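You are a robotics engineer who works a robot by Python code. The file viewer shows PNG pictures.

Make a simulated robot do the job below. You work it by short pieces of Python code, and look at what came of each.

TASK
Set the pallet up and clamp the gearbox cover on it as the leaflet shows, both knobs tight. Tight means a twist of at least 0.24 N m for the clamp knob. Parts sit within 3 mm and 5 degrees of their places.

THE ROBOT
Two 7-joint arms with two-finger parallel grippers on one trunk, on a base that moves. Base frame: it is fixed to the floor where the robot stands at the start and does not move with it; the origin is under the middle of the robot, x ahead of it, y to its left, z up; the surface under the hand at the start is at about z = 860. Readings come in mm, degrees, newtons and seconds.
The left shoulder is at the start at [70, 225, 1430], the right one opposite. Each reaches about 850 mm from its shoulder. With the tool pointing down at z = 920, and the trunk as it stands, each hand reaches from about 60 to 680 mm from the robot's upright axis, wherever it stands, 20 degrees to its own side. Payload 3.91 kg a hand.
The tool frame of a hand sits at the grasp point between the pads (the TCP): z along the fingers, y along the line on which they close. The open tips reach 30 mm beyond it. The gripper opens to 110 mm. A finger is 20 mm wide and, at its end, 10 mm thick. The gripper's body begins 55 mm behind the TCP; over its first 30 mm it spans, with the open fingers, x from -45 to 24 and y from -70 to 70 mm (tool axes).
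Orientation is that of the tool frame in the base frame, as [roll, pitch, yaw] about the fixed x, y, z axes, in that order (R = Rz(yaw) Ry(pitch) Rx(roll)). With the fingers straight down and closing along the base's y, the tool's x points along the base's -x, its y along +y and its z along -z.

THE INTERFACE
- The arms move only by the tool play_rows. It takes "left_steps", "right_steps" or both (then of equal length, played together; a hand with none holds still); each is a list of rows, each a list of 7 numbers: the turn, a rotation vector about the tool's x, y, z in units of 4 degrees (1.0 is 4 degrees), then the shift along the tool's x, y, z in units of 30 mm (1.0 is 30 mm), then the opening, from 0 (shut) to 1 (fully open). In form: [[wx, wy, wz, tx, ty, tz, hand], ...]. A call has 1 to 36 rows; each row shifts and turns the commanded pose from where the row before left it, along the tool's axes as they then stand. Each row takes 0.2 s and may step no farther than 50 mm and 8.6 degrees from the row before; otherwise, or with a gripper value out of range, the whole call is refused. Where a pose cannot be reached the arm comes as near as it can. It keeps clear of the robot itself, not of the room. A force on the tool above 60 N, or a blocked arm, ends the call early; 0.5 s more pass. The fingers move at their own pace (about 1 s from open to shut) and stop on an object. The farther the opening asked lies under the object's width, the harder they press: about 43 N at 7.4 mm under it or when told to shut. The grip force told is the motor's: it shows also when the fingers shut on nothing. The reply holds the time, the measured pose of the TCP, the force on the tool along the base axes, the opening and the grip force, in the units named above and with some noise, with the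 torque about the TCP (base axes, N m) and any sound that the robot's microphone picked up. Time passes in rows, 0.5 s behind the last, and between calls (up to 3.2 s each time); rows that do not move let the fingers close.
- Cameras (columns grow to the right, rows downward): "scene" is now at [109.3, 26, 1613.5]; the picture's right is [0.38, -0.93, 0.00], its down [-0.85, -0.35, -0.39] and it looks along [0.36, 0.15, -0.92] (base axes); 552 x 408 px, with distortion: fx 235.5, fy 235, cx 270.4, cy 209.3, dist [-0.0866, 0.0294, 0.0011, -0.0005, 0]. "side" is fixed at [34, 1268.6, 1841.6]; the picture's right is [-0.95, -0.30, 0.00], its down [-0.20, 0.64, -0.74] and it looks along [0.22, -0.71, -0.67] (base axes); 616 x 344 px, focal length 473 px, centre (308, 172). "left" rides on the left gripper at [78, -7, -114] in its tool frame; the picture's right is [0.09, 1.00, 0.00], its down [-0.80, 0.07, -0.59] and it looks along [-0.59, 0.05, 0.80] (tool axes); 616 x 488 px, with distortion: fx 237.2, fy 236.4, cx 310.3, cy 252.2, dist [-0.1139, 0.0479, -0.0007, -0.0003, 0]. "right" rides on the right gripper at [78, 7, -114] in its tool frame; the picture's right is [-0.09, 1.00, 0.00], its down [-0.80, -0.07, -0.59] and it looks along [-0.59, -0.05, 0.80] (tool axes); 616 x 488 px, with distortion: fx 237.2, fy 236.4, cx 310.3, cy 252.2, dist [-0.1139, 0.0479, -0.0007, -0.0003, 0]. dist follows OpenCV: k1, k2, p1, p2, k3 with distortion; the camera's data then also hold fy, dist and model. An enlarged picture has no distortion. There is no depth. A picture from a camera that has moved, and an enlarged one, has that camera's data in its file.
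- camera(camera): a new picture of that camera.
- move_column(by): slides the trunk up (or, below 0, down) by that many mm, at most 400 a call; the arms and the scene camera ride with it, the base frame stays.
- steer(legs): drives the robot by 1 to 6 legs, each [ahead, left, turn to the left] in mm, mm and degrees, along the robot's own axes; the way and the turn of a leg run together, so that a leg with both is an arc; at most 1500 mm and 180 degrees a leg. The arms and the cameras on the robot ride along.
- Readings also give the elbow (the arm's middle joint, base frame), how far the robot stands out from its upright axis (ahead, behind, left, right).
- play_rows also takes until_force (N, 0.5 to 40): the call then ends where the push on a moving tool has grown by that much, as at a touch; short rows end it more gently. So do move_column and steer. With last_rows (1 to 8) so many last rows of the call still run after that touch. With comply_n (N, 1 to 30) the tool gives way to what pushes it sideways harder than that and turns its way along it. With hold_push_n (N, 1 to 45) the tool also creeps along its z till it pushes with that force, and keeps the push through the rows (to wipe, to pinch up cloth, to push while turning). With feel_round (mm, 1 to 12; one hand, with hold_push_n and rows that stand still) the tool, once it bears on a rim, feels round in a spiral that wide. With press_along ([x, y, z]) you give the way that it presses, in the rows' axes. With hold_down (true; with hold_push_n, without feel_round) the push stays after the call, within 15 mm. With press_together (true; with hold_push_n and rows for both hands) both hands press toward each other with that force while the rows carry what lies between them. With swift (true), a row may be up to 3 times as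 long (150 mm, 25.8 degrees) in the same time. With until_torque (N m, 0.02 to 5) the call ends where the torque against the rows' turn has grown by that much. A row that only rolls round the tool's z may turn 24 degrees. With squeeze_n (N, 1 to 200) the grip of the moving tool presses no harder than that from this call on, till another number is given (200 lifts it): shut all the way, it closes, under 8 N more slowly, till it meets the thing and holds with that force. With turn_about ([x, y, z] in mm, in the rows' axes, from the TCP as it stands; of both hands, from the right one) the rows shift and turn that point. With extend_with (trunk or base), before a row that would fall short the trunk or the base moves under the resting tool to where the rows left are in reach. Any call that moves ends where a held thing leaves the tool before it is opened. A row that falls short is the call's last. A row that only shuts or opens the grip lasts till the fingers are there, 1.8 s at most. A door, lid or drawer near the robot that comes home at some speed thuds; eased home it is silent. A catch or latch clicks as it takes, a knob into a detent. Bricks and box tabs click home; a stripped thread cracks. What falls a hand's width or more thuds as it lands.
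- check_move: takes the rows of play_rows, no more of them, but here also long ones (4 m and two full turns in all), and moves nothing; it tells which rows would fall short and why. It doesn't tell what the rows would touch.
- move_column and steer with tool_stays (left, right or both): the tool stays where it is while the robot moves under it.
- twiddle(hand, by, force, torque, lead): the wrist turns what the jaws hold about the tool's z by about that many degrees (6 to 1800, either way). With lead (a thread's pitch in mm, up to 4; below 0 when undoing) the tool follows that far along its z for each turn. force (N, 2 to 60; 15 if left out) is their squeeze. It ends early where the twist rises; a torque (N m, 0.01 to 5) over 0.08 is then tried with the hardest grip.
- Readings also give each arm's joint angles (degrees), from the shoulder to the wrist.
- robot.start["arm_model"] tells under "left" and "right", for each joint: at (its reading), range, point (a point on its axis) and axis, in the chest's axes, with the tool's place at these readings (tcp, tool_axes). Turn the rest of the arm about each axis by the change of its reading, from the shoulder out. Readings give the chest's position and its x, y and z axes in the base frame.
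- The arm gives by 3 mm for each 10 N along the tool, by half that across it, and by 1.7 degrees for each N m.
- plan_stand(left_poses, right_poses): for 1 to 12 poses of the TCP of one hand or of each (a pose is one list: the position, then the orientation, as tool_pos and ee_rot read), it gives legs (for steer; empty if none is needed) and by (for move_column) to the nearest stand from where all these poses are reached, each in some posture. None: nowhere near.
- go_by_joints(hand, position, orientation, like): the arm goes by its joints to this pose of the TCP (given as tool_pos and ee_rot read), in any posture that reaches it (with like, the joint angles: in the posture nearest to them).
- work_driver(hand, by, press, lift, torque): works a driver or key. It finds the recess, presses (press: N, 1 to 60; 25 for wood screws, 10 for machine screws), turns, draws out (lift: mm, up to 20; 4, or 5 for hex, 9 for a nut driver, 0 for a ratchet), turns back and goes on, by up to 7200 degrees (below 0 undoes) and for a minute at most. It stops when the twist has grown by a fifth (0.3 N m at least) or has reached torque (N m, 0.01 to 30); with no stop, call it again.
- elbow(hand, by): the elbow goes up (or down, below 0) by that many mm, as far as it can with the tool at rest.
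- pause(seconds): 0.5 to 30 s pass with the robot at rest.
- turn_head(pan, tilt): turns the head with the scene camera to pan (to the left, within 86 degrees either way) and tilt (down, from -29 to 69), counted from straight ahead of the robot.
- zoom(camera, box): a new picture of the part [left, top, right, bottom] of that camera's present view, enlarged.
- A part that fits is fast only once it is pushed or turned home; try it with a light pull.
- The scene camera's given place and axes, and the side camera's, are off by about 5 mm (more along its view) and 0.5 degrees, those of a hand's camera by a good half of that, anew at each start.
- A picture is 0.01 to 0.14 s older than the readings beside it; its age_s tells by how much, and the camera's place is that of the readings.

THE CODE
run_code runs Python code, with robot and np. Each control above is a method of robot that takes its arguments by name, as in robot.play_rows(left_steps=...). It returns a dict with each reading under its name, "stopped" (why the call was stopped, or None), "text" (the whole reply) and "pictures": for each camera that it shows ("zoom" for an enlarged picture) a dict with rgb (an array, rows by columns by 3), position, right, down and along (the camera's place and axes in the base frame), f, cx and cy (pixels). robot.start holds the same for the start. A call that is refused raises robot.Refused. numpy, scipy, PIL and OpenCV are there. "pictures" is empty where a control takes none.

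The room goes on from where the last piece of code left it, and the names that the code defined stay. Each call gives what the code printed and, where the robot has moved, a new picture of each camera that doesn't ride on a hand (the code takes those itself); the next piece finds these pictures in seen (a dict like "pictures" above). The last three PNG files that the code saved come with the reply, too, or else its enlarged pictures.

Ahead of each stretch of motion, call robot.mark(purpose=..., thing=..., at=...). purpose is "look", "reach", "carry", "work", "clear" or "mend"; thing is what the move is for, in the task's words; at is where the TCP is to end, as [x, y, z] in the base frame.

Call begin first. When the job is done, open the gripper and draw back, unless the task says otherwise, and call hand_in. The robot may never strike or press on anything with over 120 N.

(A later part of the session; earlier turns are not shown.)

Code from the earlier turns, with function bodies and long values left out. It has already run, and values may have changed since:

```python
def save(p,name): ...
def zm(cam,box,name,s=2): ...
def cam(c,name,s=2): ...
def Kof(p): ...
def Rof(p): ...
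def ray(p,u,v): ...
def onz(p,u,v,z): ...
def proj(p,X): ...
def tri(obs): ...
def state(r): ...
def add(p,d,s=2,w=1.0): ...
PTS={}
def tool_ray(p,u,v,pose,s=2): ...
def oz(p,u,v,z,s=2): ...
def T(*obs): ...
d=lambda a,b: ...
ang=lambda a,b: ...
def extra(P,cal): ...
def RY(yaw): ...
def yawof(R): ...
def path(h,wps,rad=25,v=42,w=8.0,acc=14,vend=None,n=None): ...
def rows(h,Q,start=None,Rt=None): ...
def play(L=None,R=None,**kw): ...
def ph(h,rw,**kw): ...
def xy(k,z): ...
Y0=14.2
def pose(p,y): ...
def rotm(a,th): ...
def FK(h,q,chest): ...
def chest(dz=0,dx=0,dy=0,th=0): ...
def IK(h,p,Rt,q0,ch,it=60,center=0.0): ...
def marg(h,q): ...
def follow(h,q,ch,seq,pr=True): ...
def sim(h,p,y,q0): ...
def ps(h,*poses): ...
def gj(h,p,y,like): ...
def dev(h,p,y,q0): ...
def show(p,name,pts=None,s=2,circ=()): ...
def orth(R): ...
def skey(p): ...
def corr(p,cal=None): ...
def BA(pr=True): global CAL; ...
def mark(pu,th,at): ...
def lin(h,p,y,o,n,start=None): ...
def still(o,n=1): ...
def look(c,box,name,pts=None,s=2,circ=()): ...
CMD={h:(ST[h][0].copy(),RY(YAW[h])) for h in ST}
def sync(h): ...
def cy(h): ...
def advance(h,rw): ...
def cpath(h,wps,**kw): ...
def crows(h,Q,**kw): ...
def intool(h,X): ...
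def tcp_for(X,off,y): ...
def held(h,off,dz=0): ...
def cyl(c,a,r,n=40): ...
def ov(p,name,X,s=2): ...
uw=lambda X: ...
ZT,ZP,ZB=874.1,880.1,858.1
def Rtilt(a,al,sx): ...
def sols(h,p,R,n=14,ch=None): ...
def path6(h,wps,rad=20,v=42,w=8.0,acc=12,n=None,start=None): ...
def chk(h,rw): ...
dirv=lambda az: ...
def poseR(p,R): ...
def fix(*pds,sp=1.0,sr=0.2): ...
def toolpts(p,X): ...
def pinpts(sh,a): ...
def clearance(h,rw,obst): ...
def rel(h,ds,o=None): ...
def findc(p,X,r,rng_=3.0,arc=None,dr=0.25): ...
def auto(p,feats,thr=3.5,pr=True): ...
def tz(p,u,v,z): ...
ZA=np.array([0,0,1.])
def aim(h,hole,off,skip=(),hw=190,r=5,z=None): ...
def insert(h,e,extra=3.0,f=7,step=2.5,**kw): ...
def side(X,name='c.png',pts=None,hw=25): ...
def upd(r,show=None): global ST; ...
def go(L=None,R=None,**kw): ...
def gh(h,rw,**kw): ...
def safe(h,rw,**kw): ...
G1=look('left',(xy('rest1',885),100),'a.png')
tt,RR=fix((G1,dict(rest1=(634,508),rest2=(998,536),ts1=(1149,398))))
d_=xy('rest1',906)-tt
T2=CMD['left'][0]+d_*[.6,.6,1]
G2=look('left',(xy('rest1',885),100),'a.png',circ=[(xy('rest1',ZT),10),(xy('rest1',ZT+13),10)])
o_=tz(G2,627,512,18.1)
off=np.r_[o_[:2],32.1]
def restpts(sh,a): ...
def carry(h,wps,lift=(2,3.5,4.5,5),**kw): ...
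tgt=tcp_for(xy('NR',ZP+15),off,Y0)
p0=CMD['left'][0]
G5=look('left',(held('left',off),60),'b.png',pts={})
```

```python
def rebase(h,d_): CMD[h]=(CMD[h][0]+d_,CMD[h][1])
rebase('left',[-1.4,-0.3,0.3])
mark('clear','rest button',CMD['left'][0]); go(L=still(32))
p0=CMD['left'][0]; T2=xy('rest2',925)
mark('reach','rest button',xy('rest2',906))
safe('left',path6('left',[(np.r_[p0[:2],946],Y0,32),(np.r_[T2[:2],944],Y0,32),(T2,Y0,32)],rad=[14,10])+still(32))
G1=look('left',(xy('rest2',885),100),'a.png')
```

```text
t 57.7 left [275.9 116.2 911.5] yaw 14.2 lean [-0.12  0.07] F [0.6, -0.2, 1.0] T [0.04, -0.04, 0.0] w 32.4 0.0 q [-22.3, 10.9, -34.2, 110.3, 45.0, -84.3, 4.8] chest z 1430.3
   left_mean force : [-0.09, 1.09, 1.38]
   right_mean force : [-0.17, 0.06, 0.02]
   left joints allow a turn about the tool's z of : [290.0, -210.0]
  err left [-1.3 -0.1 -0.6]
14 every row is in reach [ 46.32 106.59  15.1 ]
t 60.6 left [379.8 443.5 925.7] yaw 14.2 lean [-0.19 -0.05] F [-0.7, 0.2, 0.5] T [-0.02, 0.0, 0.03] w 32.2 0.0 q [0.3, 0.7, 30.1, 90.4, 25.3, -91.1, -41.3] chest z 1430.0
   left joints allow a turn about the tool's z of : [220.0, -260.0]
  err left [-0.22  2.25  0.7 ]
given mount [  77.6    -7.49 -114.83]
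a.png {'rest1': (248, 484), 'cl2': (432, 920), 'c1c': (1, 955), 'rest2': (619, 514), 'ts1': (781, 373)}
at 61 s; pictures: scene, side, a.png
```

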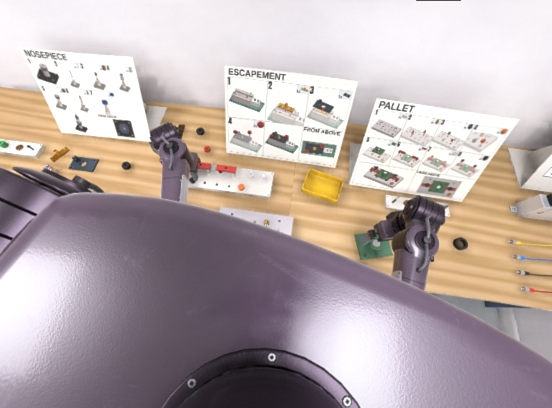

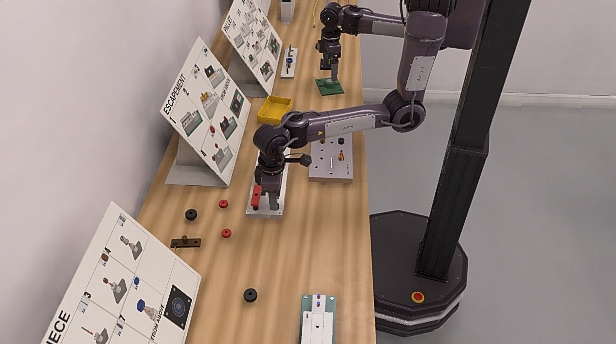

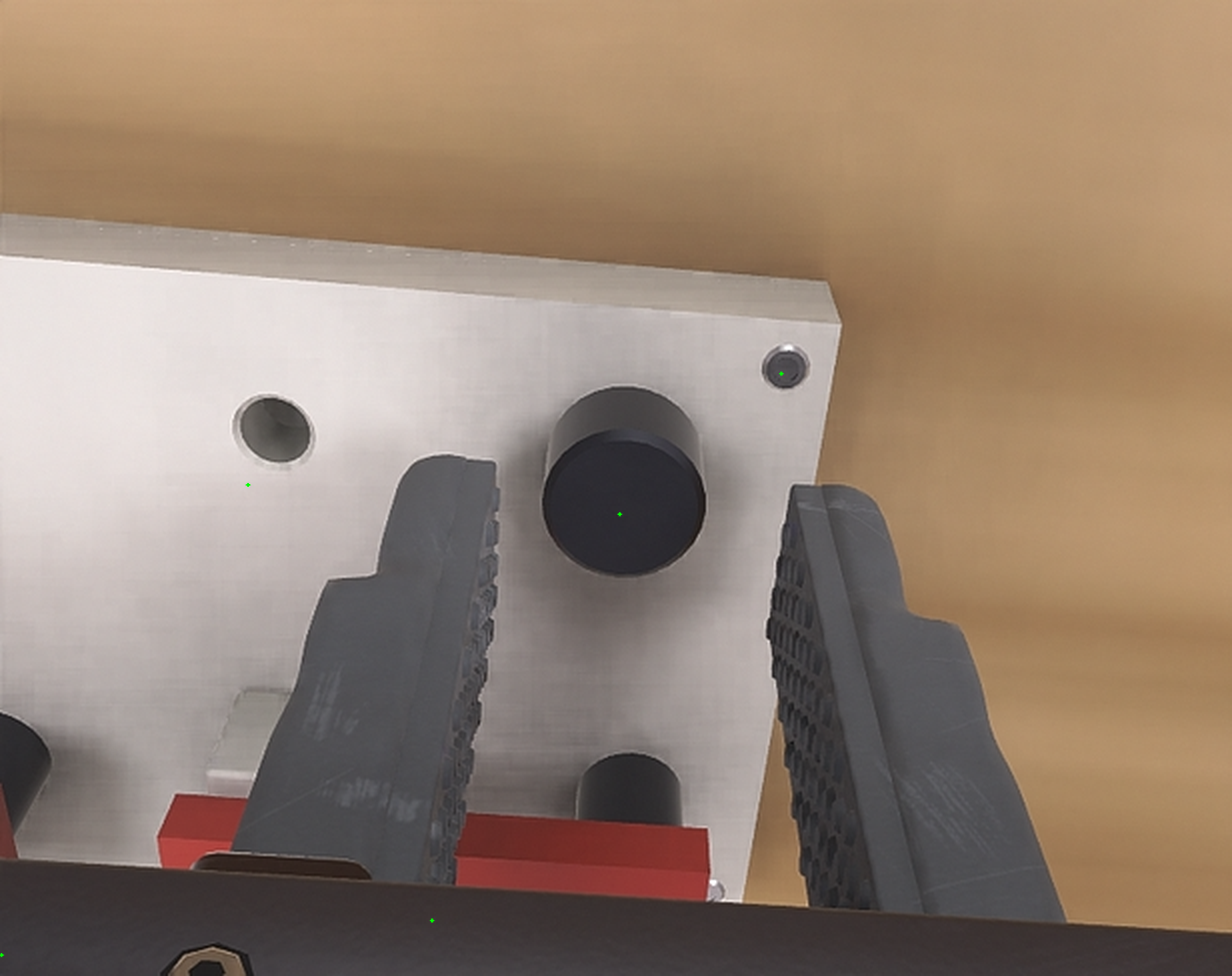

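```python
PTS['tr1']=xy('rest1',ZT)
tt,RR=fix((G1,dict(rest2=(624,508),ts1=(786,367),tr1=(274,431)))); d_=xy('rest2',906)-tt; print(tt-CMD['left'][0],d_)
T2=CMD['left'][0]+d_*[.7,.7,1]
go(L=path6('left',[(T2,Y0,32)],v=10,acc=6)+still(0))
G2=look('left',(xy('rest2',885),60),'a.png',pts={})
def toolfind(p,X,r,arc=None,rng_=3):
    q=dict(p,pose=(np.zeros(3),np.eye(3))); return findc(q,np.array(X,float),r,arc=arc,rng_=rng_)
for rr in (9.5,9.75,10): print(rr,toolfind(G2,[0,0,19],rr,arc=[(-50,50),(130,230)]))
o_,_=toolfind(G2,[0,0,19],10,arc=[(-50,50),(130,230)]); off=np.r_[o_[:2],32]
ov(G2,'a.png',toolpts(G2,restpts(off,ZA)))
```

```text
bias [ 0.93 -0.23 -0.06 -0.01 -0.04  0.05] res px [-0.28 -0.2  -0.17 -0.    0.32  0.38]
[0.71 2.01 0.64] [ -0.71  -2.01 -19.64]
t 62.4 left [380.2 442.3 905.9] yaw 14.2 lean [-0.19 -0.05] F [0.4, -0.5, 0.4] T [0.04, 0.0, 0.02] w 18.4 43.0 q [0.9, -0.6, 31.1, 87.4, 24.6, -87.7, -41.6] chest z 1430.0
   left joints allow a turn about the tool's z of : [270.0, -340.0]
  err left [0.68 2.46 0.54]
given mount [  79.1    -7.32 -113.82]
9.5 (array([-0.8,  0.6, 19. ]), np.float64(4.781150896741477))
9.75 (array([-0.55, -0.  , 19.  ]), np.float64(5.995153150394683))
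10 (array([-0.5 ,  0.05, 19.  ]), np.float64(6.2835198430603825))
at 62 s; pictures: scene, side, a.png
```

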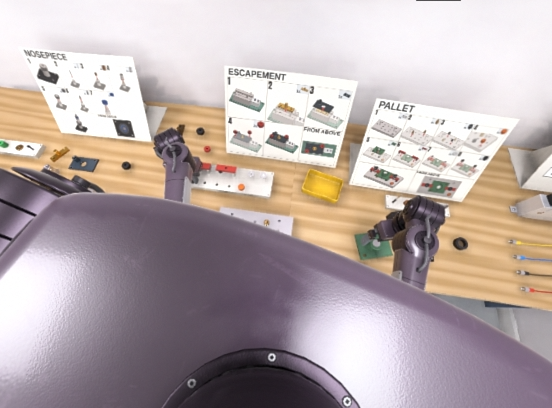

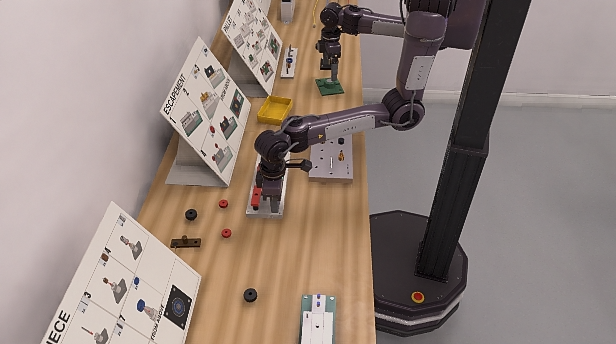

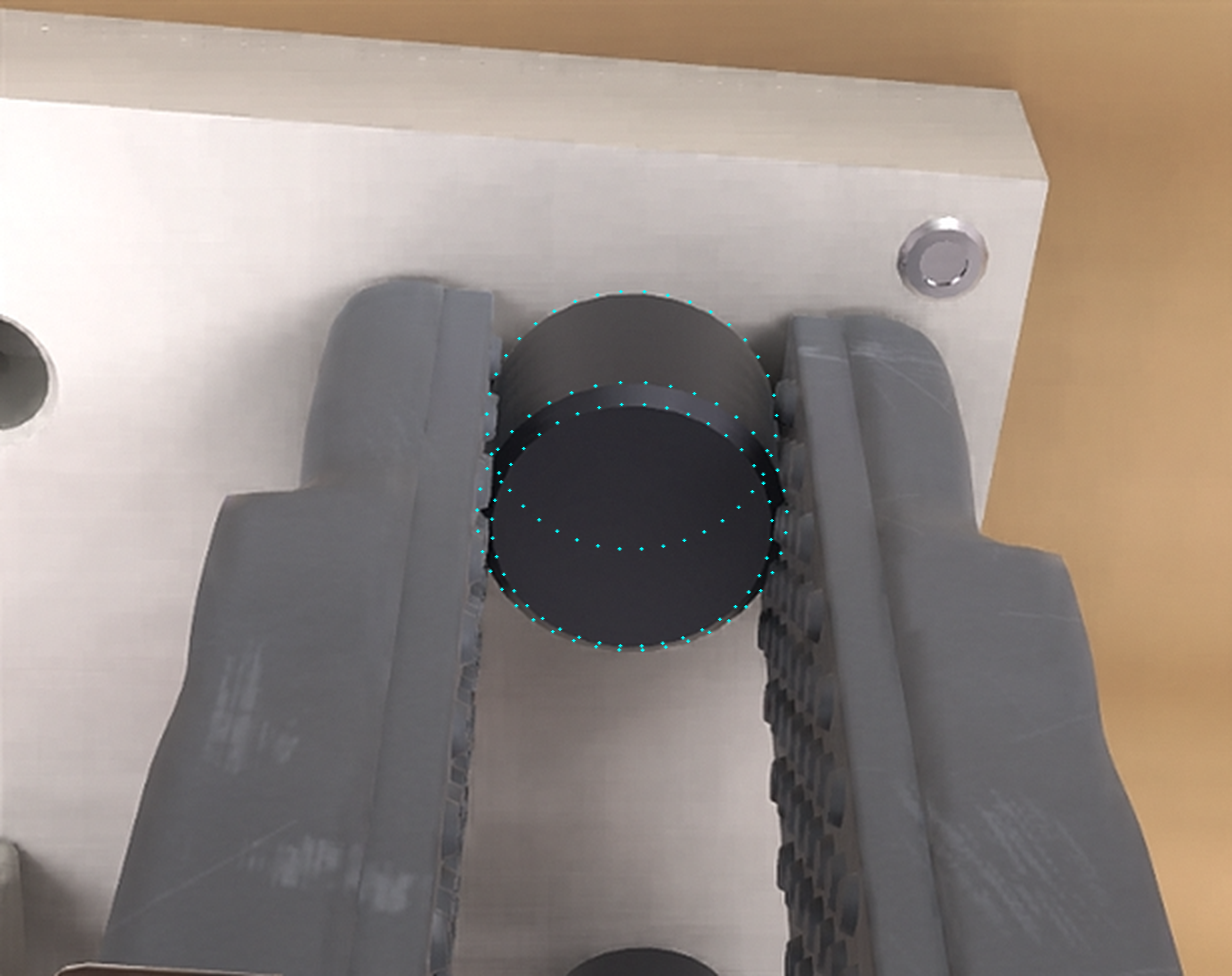

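```python
rebase('left',[0,0.6,0])
tgt=tcp_for(xy('FL',ZP+15),off,Y0); p0=CMD['left'][0]
mark('carry','rest button',tgt-[0,0,15])
safe('left',carry('left',[(np.r_[p0[:2],942],Y0,0),(tgt+[0,0,13],Y0,0),(tgt,Y0,0)],rad=[10,7],v=38,acc=9))
G4,e=aim('left','FL',off,skip=('NL','NR'))
G5=look('left',(held('left',off),60),'b.png',pts={}); ov(G5,'b.png',np.vstack([toolpts(G5,restpts(off,ZA)),cyl(xy('FL',ZP),ZA,5)])); print(toolfind(G5,[0,0,19],10,arc=[(-50,50),(130,230)]))
```

```text
18 every row is in reach [ 58.36 103.79  23.39]
t 66.1 left [315.  208.6 927. ] yaw 14.2 lean [-0.19 -0.05] F [-0.2, -0.4, -0.2] T [0.01, -0.03, 0.0] w 18.4 42.6 q [-22.9, 4.4, -13.4, 111.8, 41.7, -88.1, -13.5] chest z 1431.1
   left_mean force : [0.08, 0.39, 0.2]
   right_mean force : [-0.24, -0.14, 0.14]
   left joints allow a turn about the tool's z of : [250.0, -220.0]
  err left [ 0.23  0.57 -0.1 ]
given mount [  77.64   -6.86 -113.73]
bias [ 0.14 -1.06  0.33  0.01  0.02 -0.06] res px [-0.21  0.11 -0.15 -0.1  -0.19  0.38 -0.43 -0.12  0.04 -0.57  0.38  0.19  0.09  0.07]
OFFSET [ 0.24 -0.52 15.23] true-cmd [ 0.36 -0.49  0.23]
given mount [  77.64   -6.86 -113.73]
(array([-0.6, -0. , 19. ]), np.float64(9.734002453601983))
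at 66 s; pictures: scene, side, a.png, b.png
```

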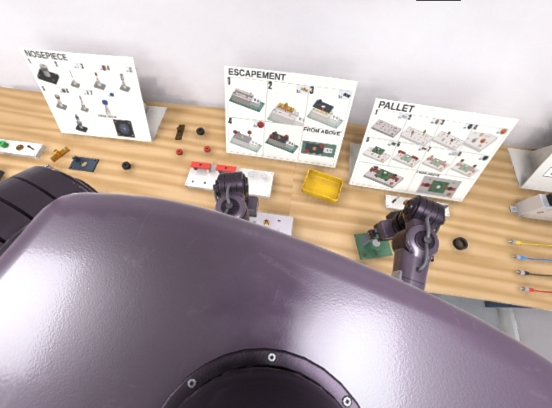

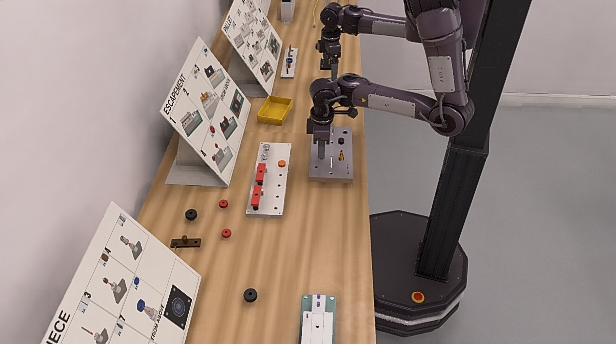

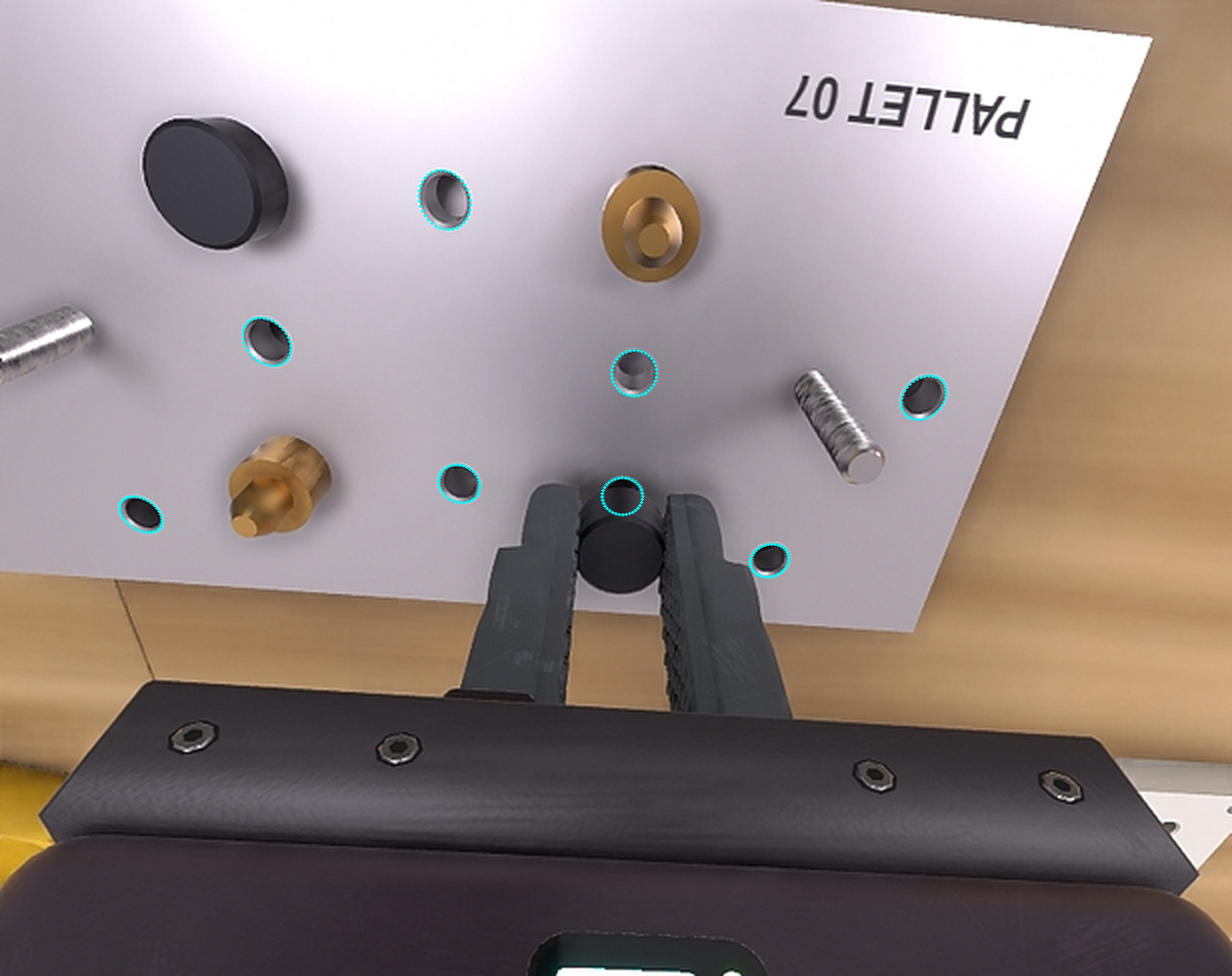

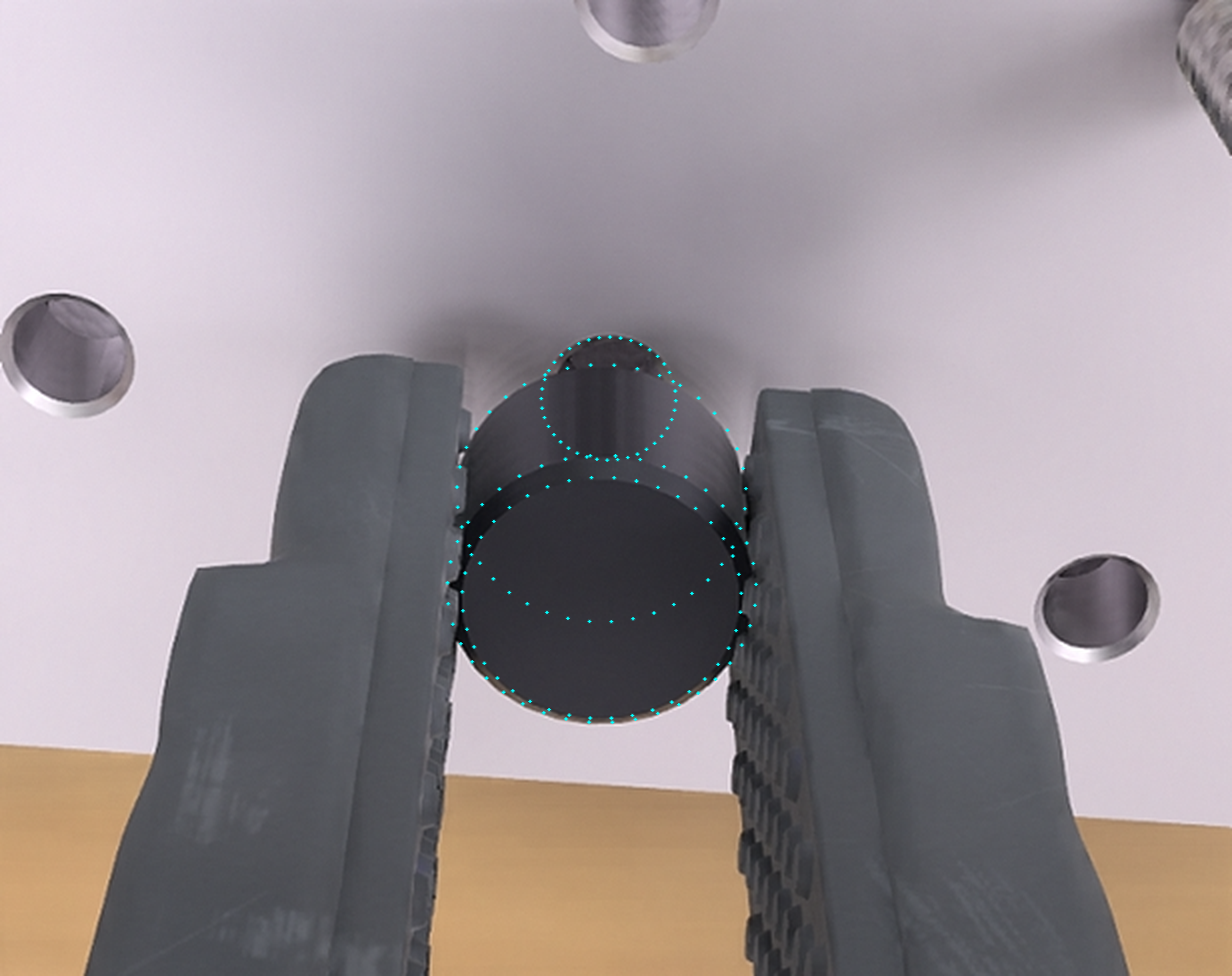

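```python
insert('left',e*[.8,.8,1])
G4,e=aim('left','FL',off,skip=('NL','NR'))
assert e[2]<1.0
mark('clear','rest button',CMD['left'][0]); go(L=still(36))
p0=CMD['left'][0]; T2=xy('plug',920)
mark('reach','orange plug',xy('plug',905.5))
safe('left',path6('left',[(np.r_[p0[:2],940],Y0,36),(np.r_[T2[:2],936],Y0,36),(T2,Y0,36)],rad=[11,8])+still(36))
G1=look('left',(xy('plug',880),100),'b.png')
```

```text
t 68.4 left [314.5 208.4 911.2] yaw 14.1 lean [-0.29 -0.07] F [-1.6, -0.3, 0.5] T [0.02, 0.04, -0.02] w 18.4 43.5 q [-22.9, 1.4, -11.3, 109.1, 40.3, -85.4, -15.2] chest z 1430.3
STOPPED: stopped in row 8 (left hand): the force on the tool changed by as much as was asked; the commanded pose now lies on the row's line, as far along as the tool got
   left joints allow a turn about the tool's z of : [270.0, -230.0]
  err left [-0.08 -0.04  2.33]
went down 15.799999999999955 of 15.23187416355563
given mount [  76.9    -7.34 -116.5 ]
bias [ 0.26 -0.39  0.99  0.02  0.02 -0.01] res px [-0.25  0.14 -0.42 -0.2  -0.1  -0.23  0.2   0.07  0.03  0.43  0.41  0.15]
OFFSET [-0.19 -0.05  0.09] true-cmd [ 0.18 -0.43  0.99]
t 69.1 left [315.9 210.2 910.9] yaw 14.1 lean [-0.02  0.1 ] F [-0.5, 1.1, 0.9] T [-0.02, 0.04, -0.07] w 36.1 0.1 q [-23.0, 1.5, -11.5, 109.2, 40.4, -85.1, -15.0] chest z 1430.5
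   left_mean force : [-1.52, 0.16, 1.32]
   right_mean force : [-0.26, 0.02, 0.31]
   left joints allow a turn about the tool's z of : [270.0, -230.0]
  err left [ 1.32  1.76 -0.3 ]
9 every row is in reach [45.36 90.77 20.47]
t 71.0 left [424.7 268.6 920.9] yaw 14.1 lean [-0.02  0.1 ] F [0.0, -0.3, -0.2] T [0.01, 0.03, -0.01] w 36.3 0.0 q [-2.9, 0.2, -0.1, 93.2, 34.1, -90.2, -19.8] chest z 1430.8
   left joints allow a turn about the tool's z of : [250.0, -240.0]
  err left [0.77 1.78 0.9 ]
given mount [  76.87   -8.64 -113.92]
b.png {'plug': (619, 516), 'pin1': (1021, 627), 'w1': (406, 886), 'c1a': (808, 915), 'w2': (79, 867)}
at 71 s; pictures: scene, side, a.png, b.png
```

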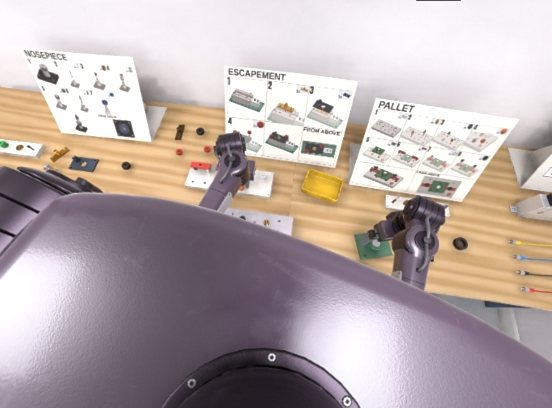

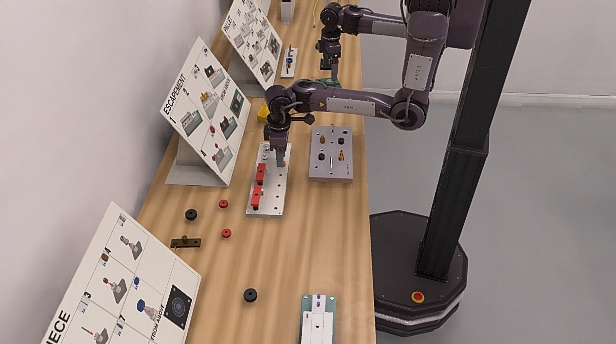

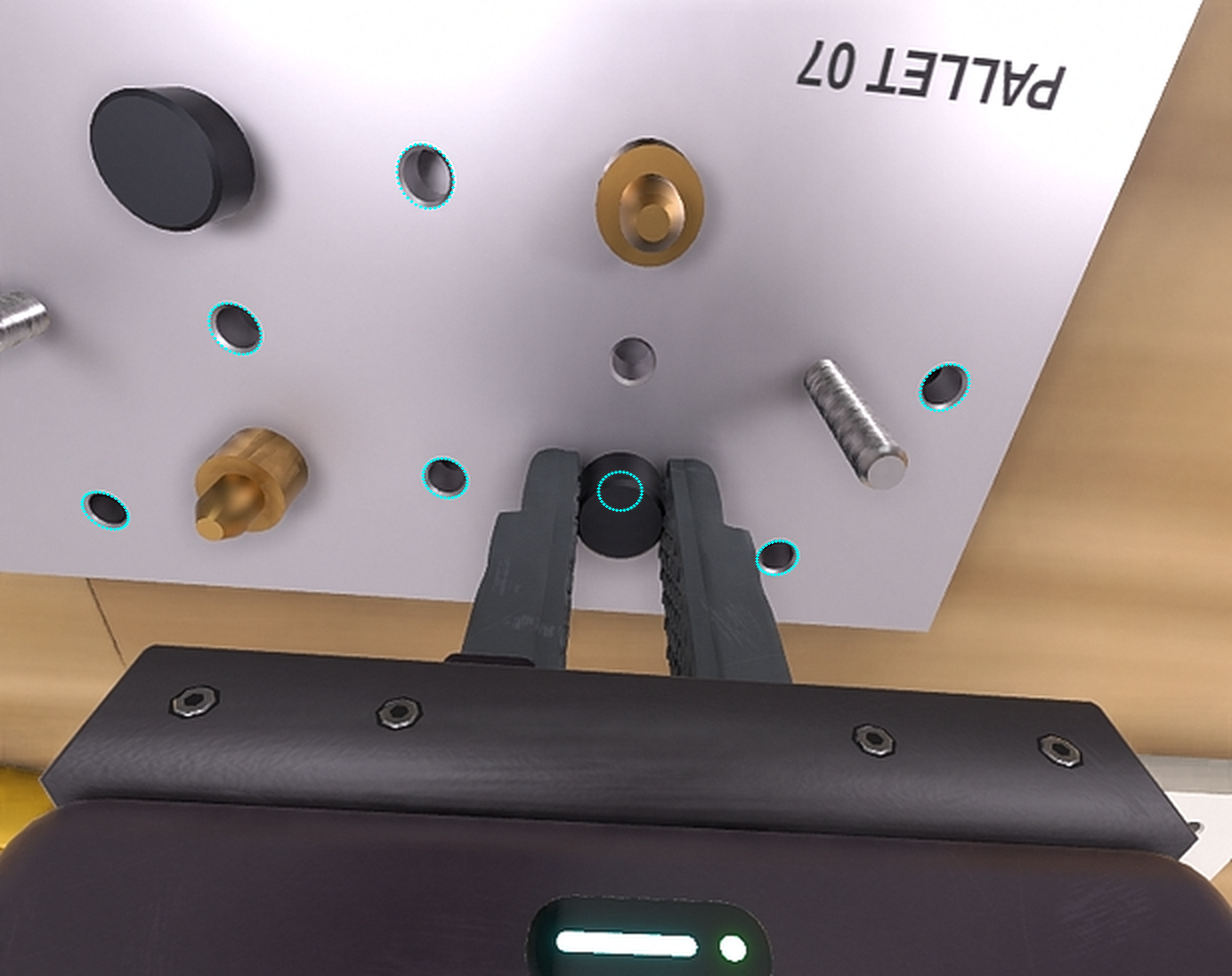

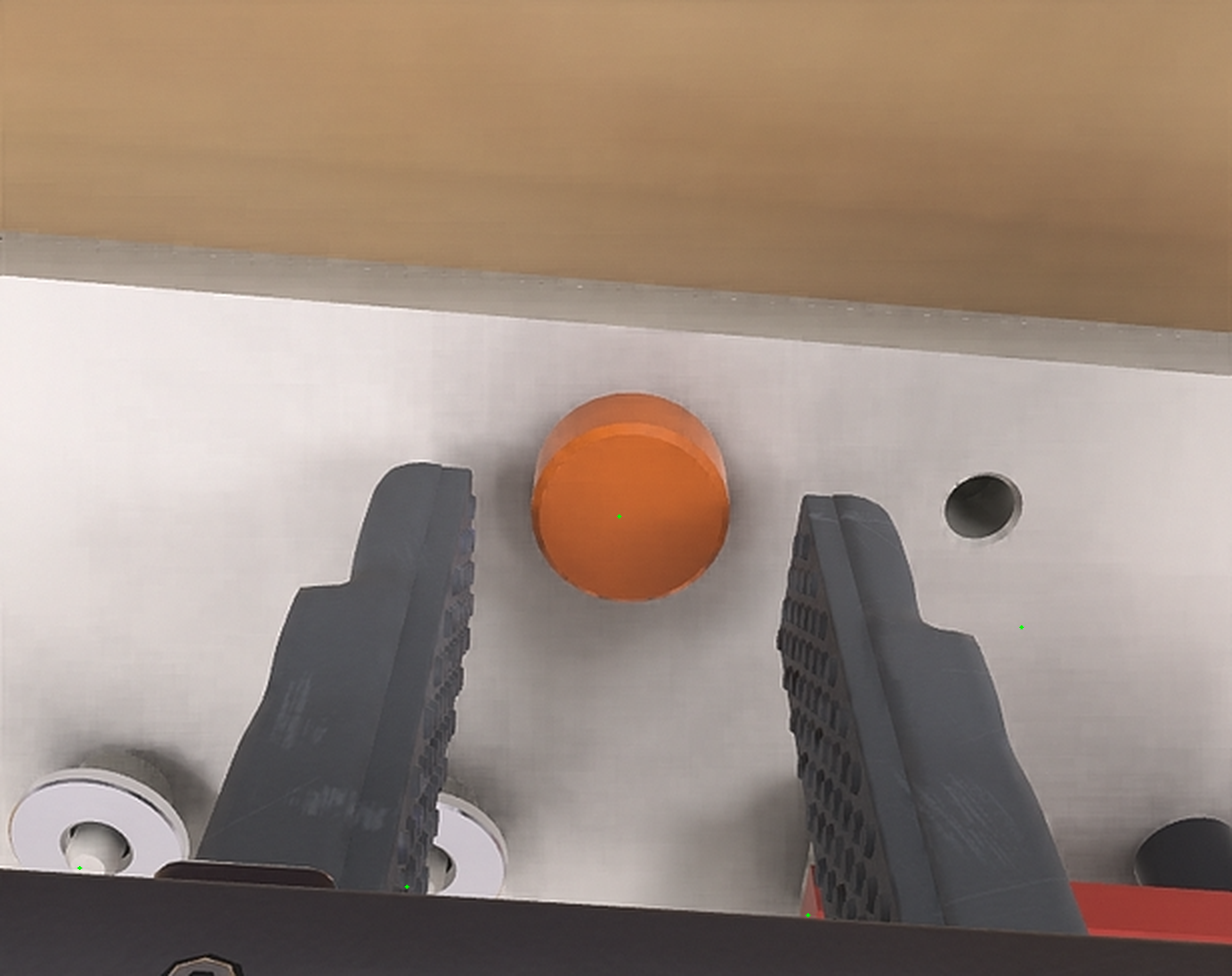

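```python
PTS['tp1']=xy('pin1',ZT)
tt,RR=fix((G1,dict(plug=(631,519),tp1=(983,508)))); d_=xy('plug',905.3)-tt; print(tt-CMD['left'][0],d_)
T2=CMD['left'][0]+d_*[.7,.7,1]
go(L=path6('left',[(T2,Y0,36)],v=8,acc=5)+still(0))
G2=look('left',(xy('plug',880),70),'a.png',pts={})
ARC=[(-50,50),(130,230)]
o_,sc=toolfind(G2,[0,0,23.2],12,arc=ARC); off=np.r_[o_[:2],31.2]; print(off,sc)
def plugpts(sh,a): return np.vstack([cyl(sh,a,12),cyl(sh-8*a,a,12),cyl(sh-9*a,a,11)])
ov(G2,'a.png',toolpts(G2,plugpts(off,ZA)))
```

```text
bias [ 0.48 -1.41 -0.28  0.08 -0.03 -0.24] res px [-0.17 -2.26 -0.24  2.34]
[1.25 0.38 0.62] [ -1.25  -0.38 -15.32]
t 72.8 left [422.6 266.7 906.9] yaw 14.2 lean [-0.02  0.1 ] F [0.0, -0.4, 3.0] T [-0.03, 0.03, -0.03] w 22.3 43.4 q [-2.9, -1.4, 1.4, 90.9, 33.2, -87.4, -20.5] chest z 1430.9
   left joints allow a turn about the tool's z of : [290.0, -100.0]
  err left [-0.45  0.15  2.22]
given mount [  76.54   -6.33 -112.71]
[-0.95 -0.05 31.2 ] 5.62351078968585
at 73 s; pictures: scene, side, a.png
```

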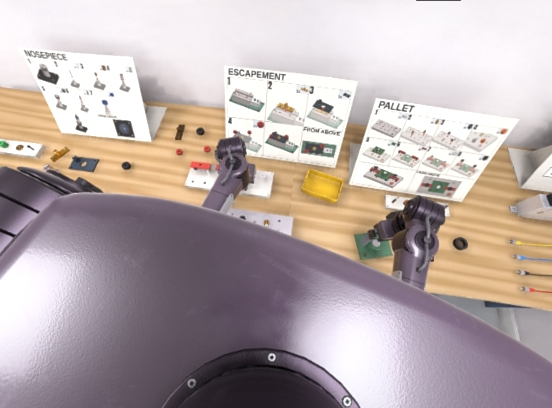

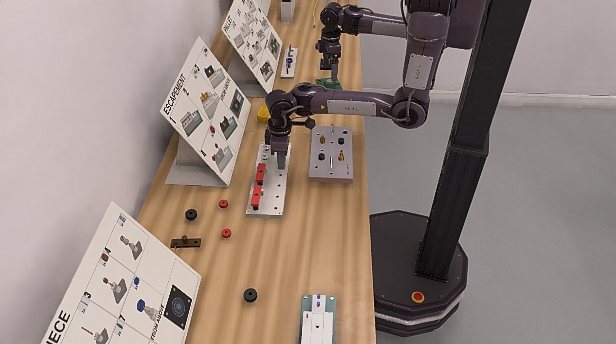

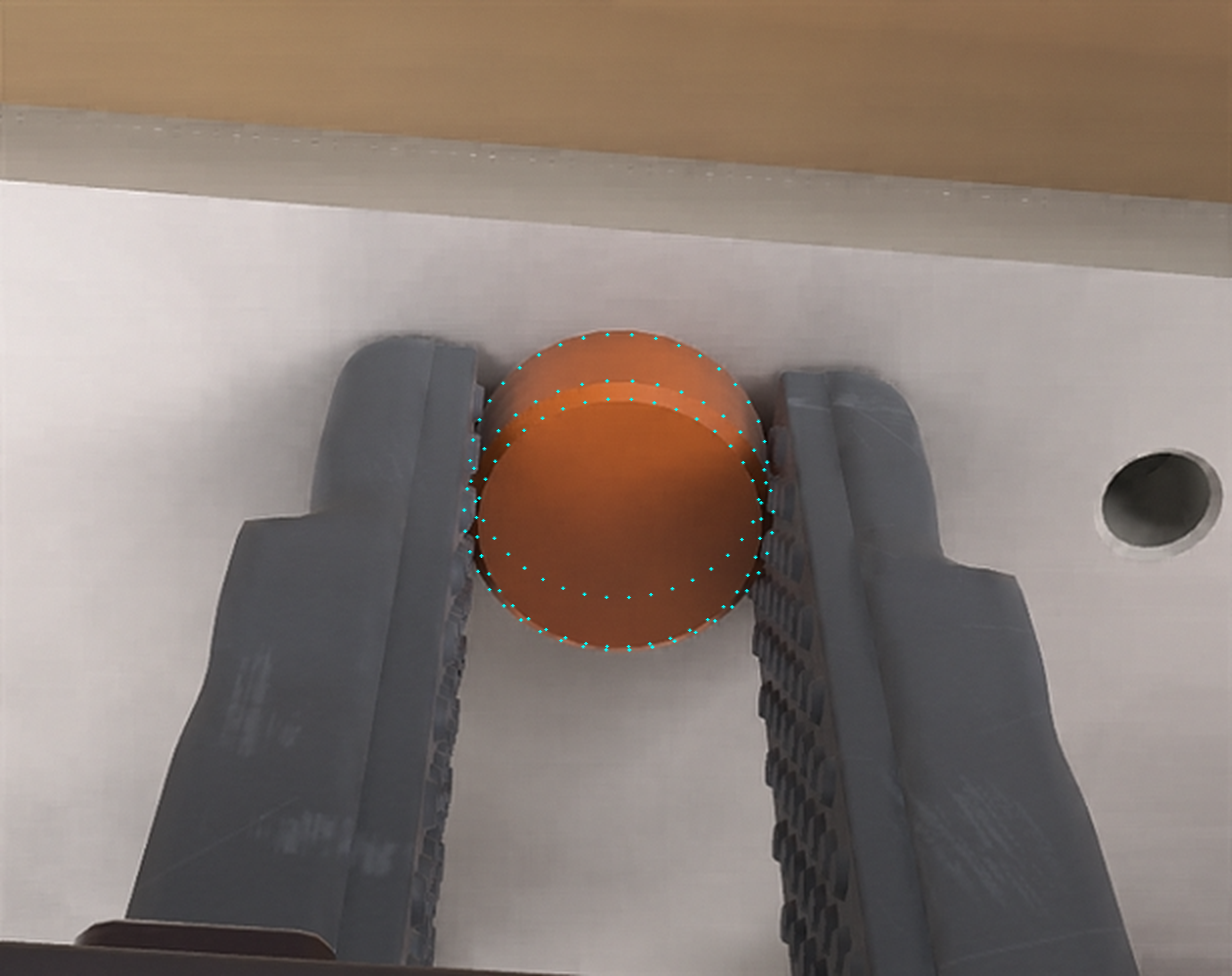

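```python
tt,RR=fix((G2,dict(plug=(620,527),tp1=(1161,504)))); print(tt)
zo=tt[2]-ZT; o_,sc=toolfind(G2,[0,0,zo-8],12,arc=ARC); off=np.r_[o_[:2],zo]; print(off)
rebase('left',[0.3,0,0.7])
tgt=tcp_for(xy('PH',ZP+16),off,Y0); p0=CMD['left'][0]
mark('carry','orange plug',tgt-[0,0,16])
safe('left',carry('left',[(np.r_[p0[:2],946],Y0,0),([290,190,950],Y0,0),(tgt+[0,0,22],Y0,0),(tgt,Y0,0)],rad=[10,50,8],v=38,acc=9))
G4,e=aim('left','PH',off,skip=('NL','NR','FL'),r=9)
G5=look('left',(held('left',off),70),'b.png',pts={}); ov(G5,'b.png',np.vstack([toolpts(G5,plugpts(off,ZA)),cyl(xy('PH',ZP),ZA,9)])); print(toolfind(G5,[0,0,zo-8],12,arc=ARC))
side(xy('PH',895),pts=np.vstack([toolpts(G5,plugpts(off,ZA)),cyl(xy('PH',ZP),ZA,9)]));
```

```text
bias [ 0.03 -0.46 -0.26  0.24 -0.02 -0.4 ] res px [-0.06 -2.58 -0.02  2.69]
[422.63 266.24 906.64]
[-1.7  -0.   32.54]
19 every row is in reach [59.64 93.45 18.29]
t 77.3 left [276.9  58.7 929. ] yaw 14.2 lean [-0.02  0.1 ] F [-0.1, 0.3, 0.0] T [0.0, -0.02, 0.02] w 22.3 42.5 q [-15.1, 15.1, -44.5, 110.5, 27.3, -89.2, 33.3] chest z 1431.0
   left_mean force : [-0.14, -0.05, -0.02]
   right_mean force : [0.01, 0.5, 0.32]
   left joints allow a turn about the tool's z of : [290.0, -180.0]
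  err left [ 1.12 -0.41  0.36]
given mount [  77.8    -6.42 -114.71]
bias [ 0.05 -0.58  0.16  0.01 -0.   -0.02] res px [-0.05 -0.06 -0.08  0.02  0.24  0.21 -0.45 -0.18]
OFFSET [ 1.16 -0.92 16.52] true-cmd [ 1.17 -0.99  0.52]
given mount [  77.8    -6.42 -114.71]
(array([-1.85,  0.05, 24.54]), np.float64(8.168267155484562))
at 77 s; pictures: scene, side, a.png, b.png, c.png
```

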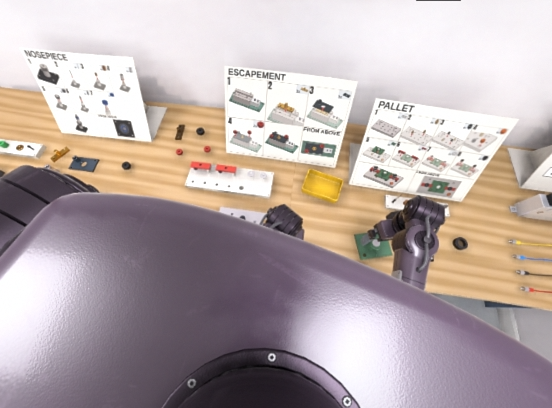

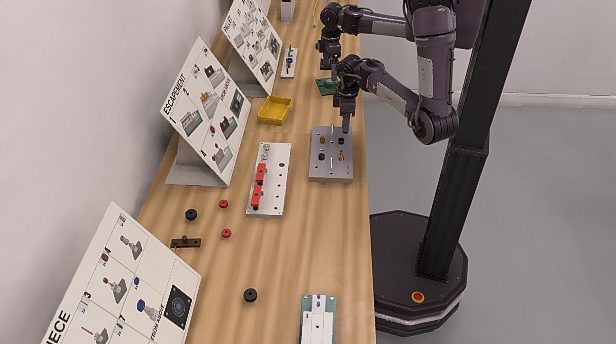

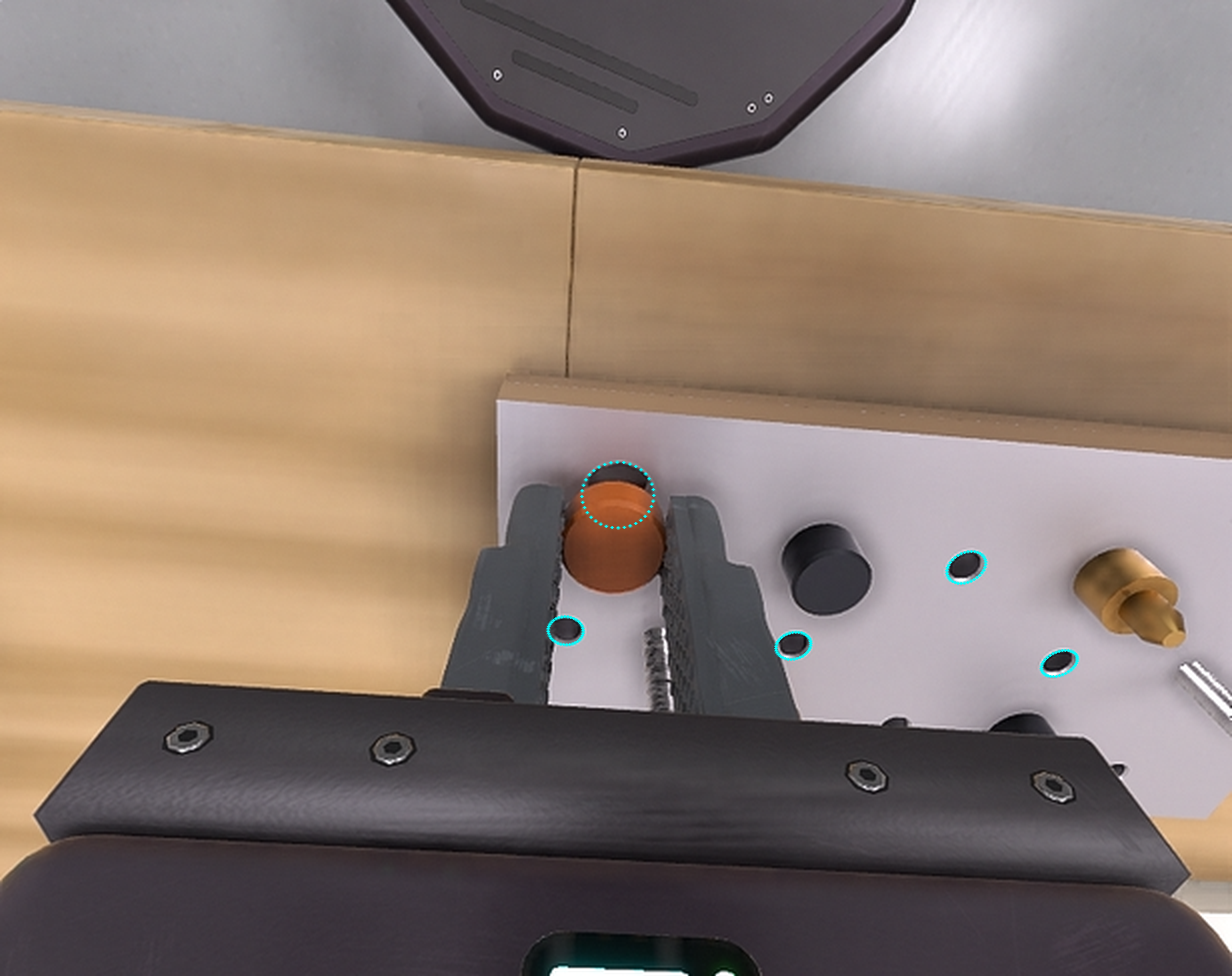

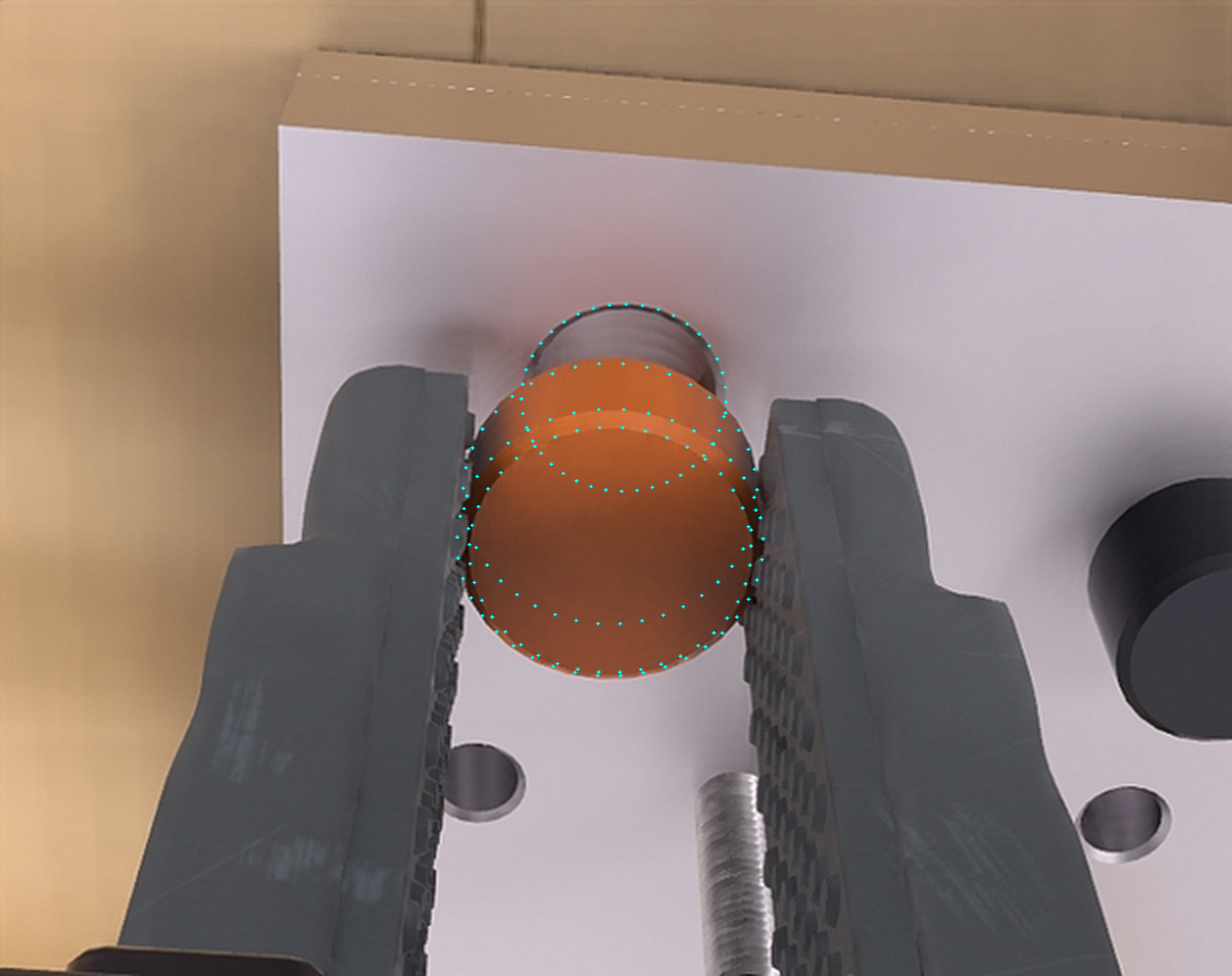

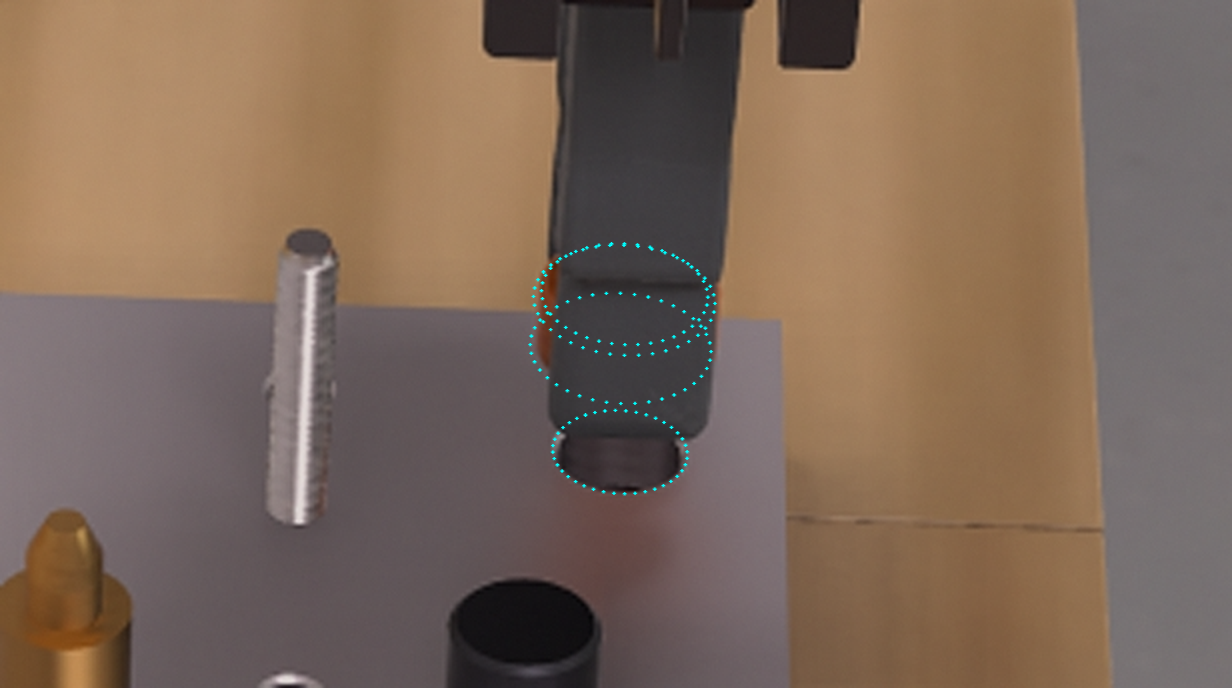

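```python
off=np.array([-1.3,0,32.1])
insert('left',np.array([0.6,-0.8,17.0]),f=10)
G4,e=aim('left','PH',off,skip=('NL','NR','FL'),r=9)
G5=look('left',(held('left',off),70),'b.png',pts={}); ov(G5,'b.png',np.vstack([toolpts(G5,plugpts(off,ZA))]))
```

```text
t 79.5 left [275.4  60.2 912.4] yaw 14.1 lean [0.19 0.05] F [3.7, 1.5, 7.9] T [0.01, -0.01, -0.03] w 22.3 42.9 q [-16.4, 13.6, -42.9, 107.7, 26.8, -86.0, 32.1] chest z 1431.2
   left joints allow a turn about the tool's z of : [300.0, -190.0]
   heard : snap
  err left [0.22 0.29 3.76]
went down 16.600000000000023 of 17.0
given mount [  76.21   -7.36 -113.37]
bias [ 0.65 -0.71 -0.29 -0.03 -0.02 -0.05] res px [-0.34 -0.09 -0.17  0.18]
OFFSET [ 0.    0.29 -0.08] true-cmd [ 0.87 -0.41  3.47]
given mount [  76.21   -7.36 -113.37]
at 79 s; pictures: scene, side, a.png, b.png
```

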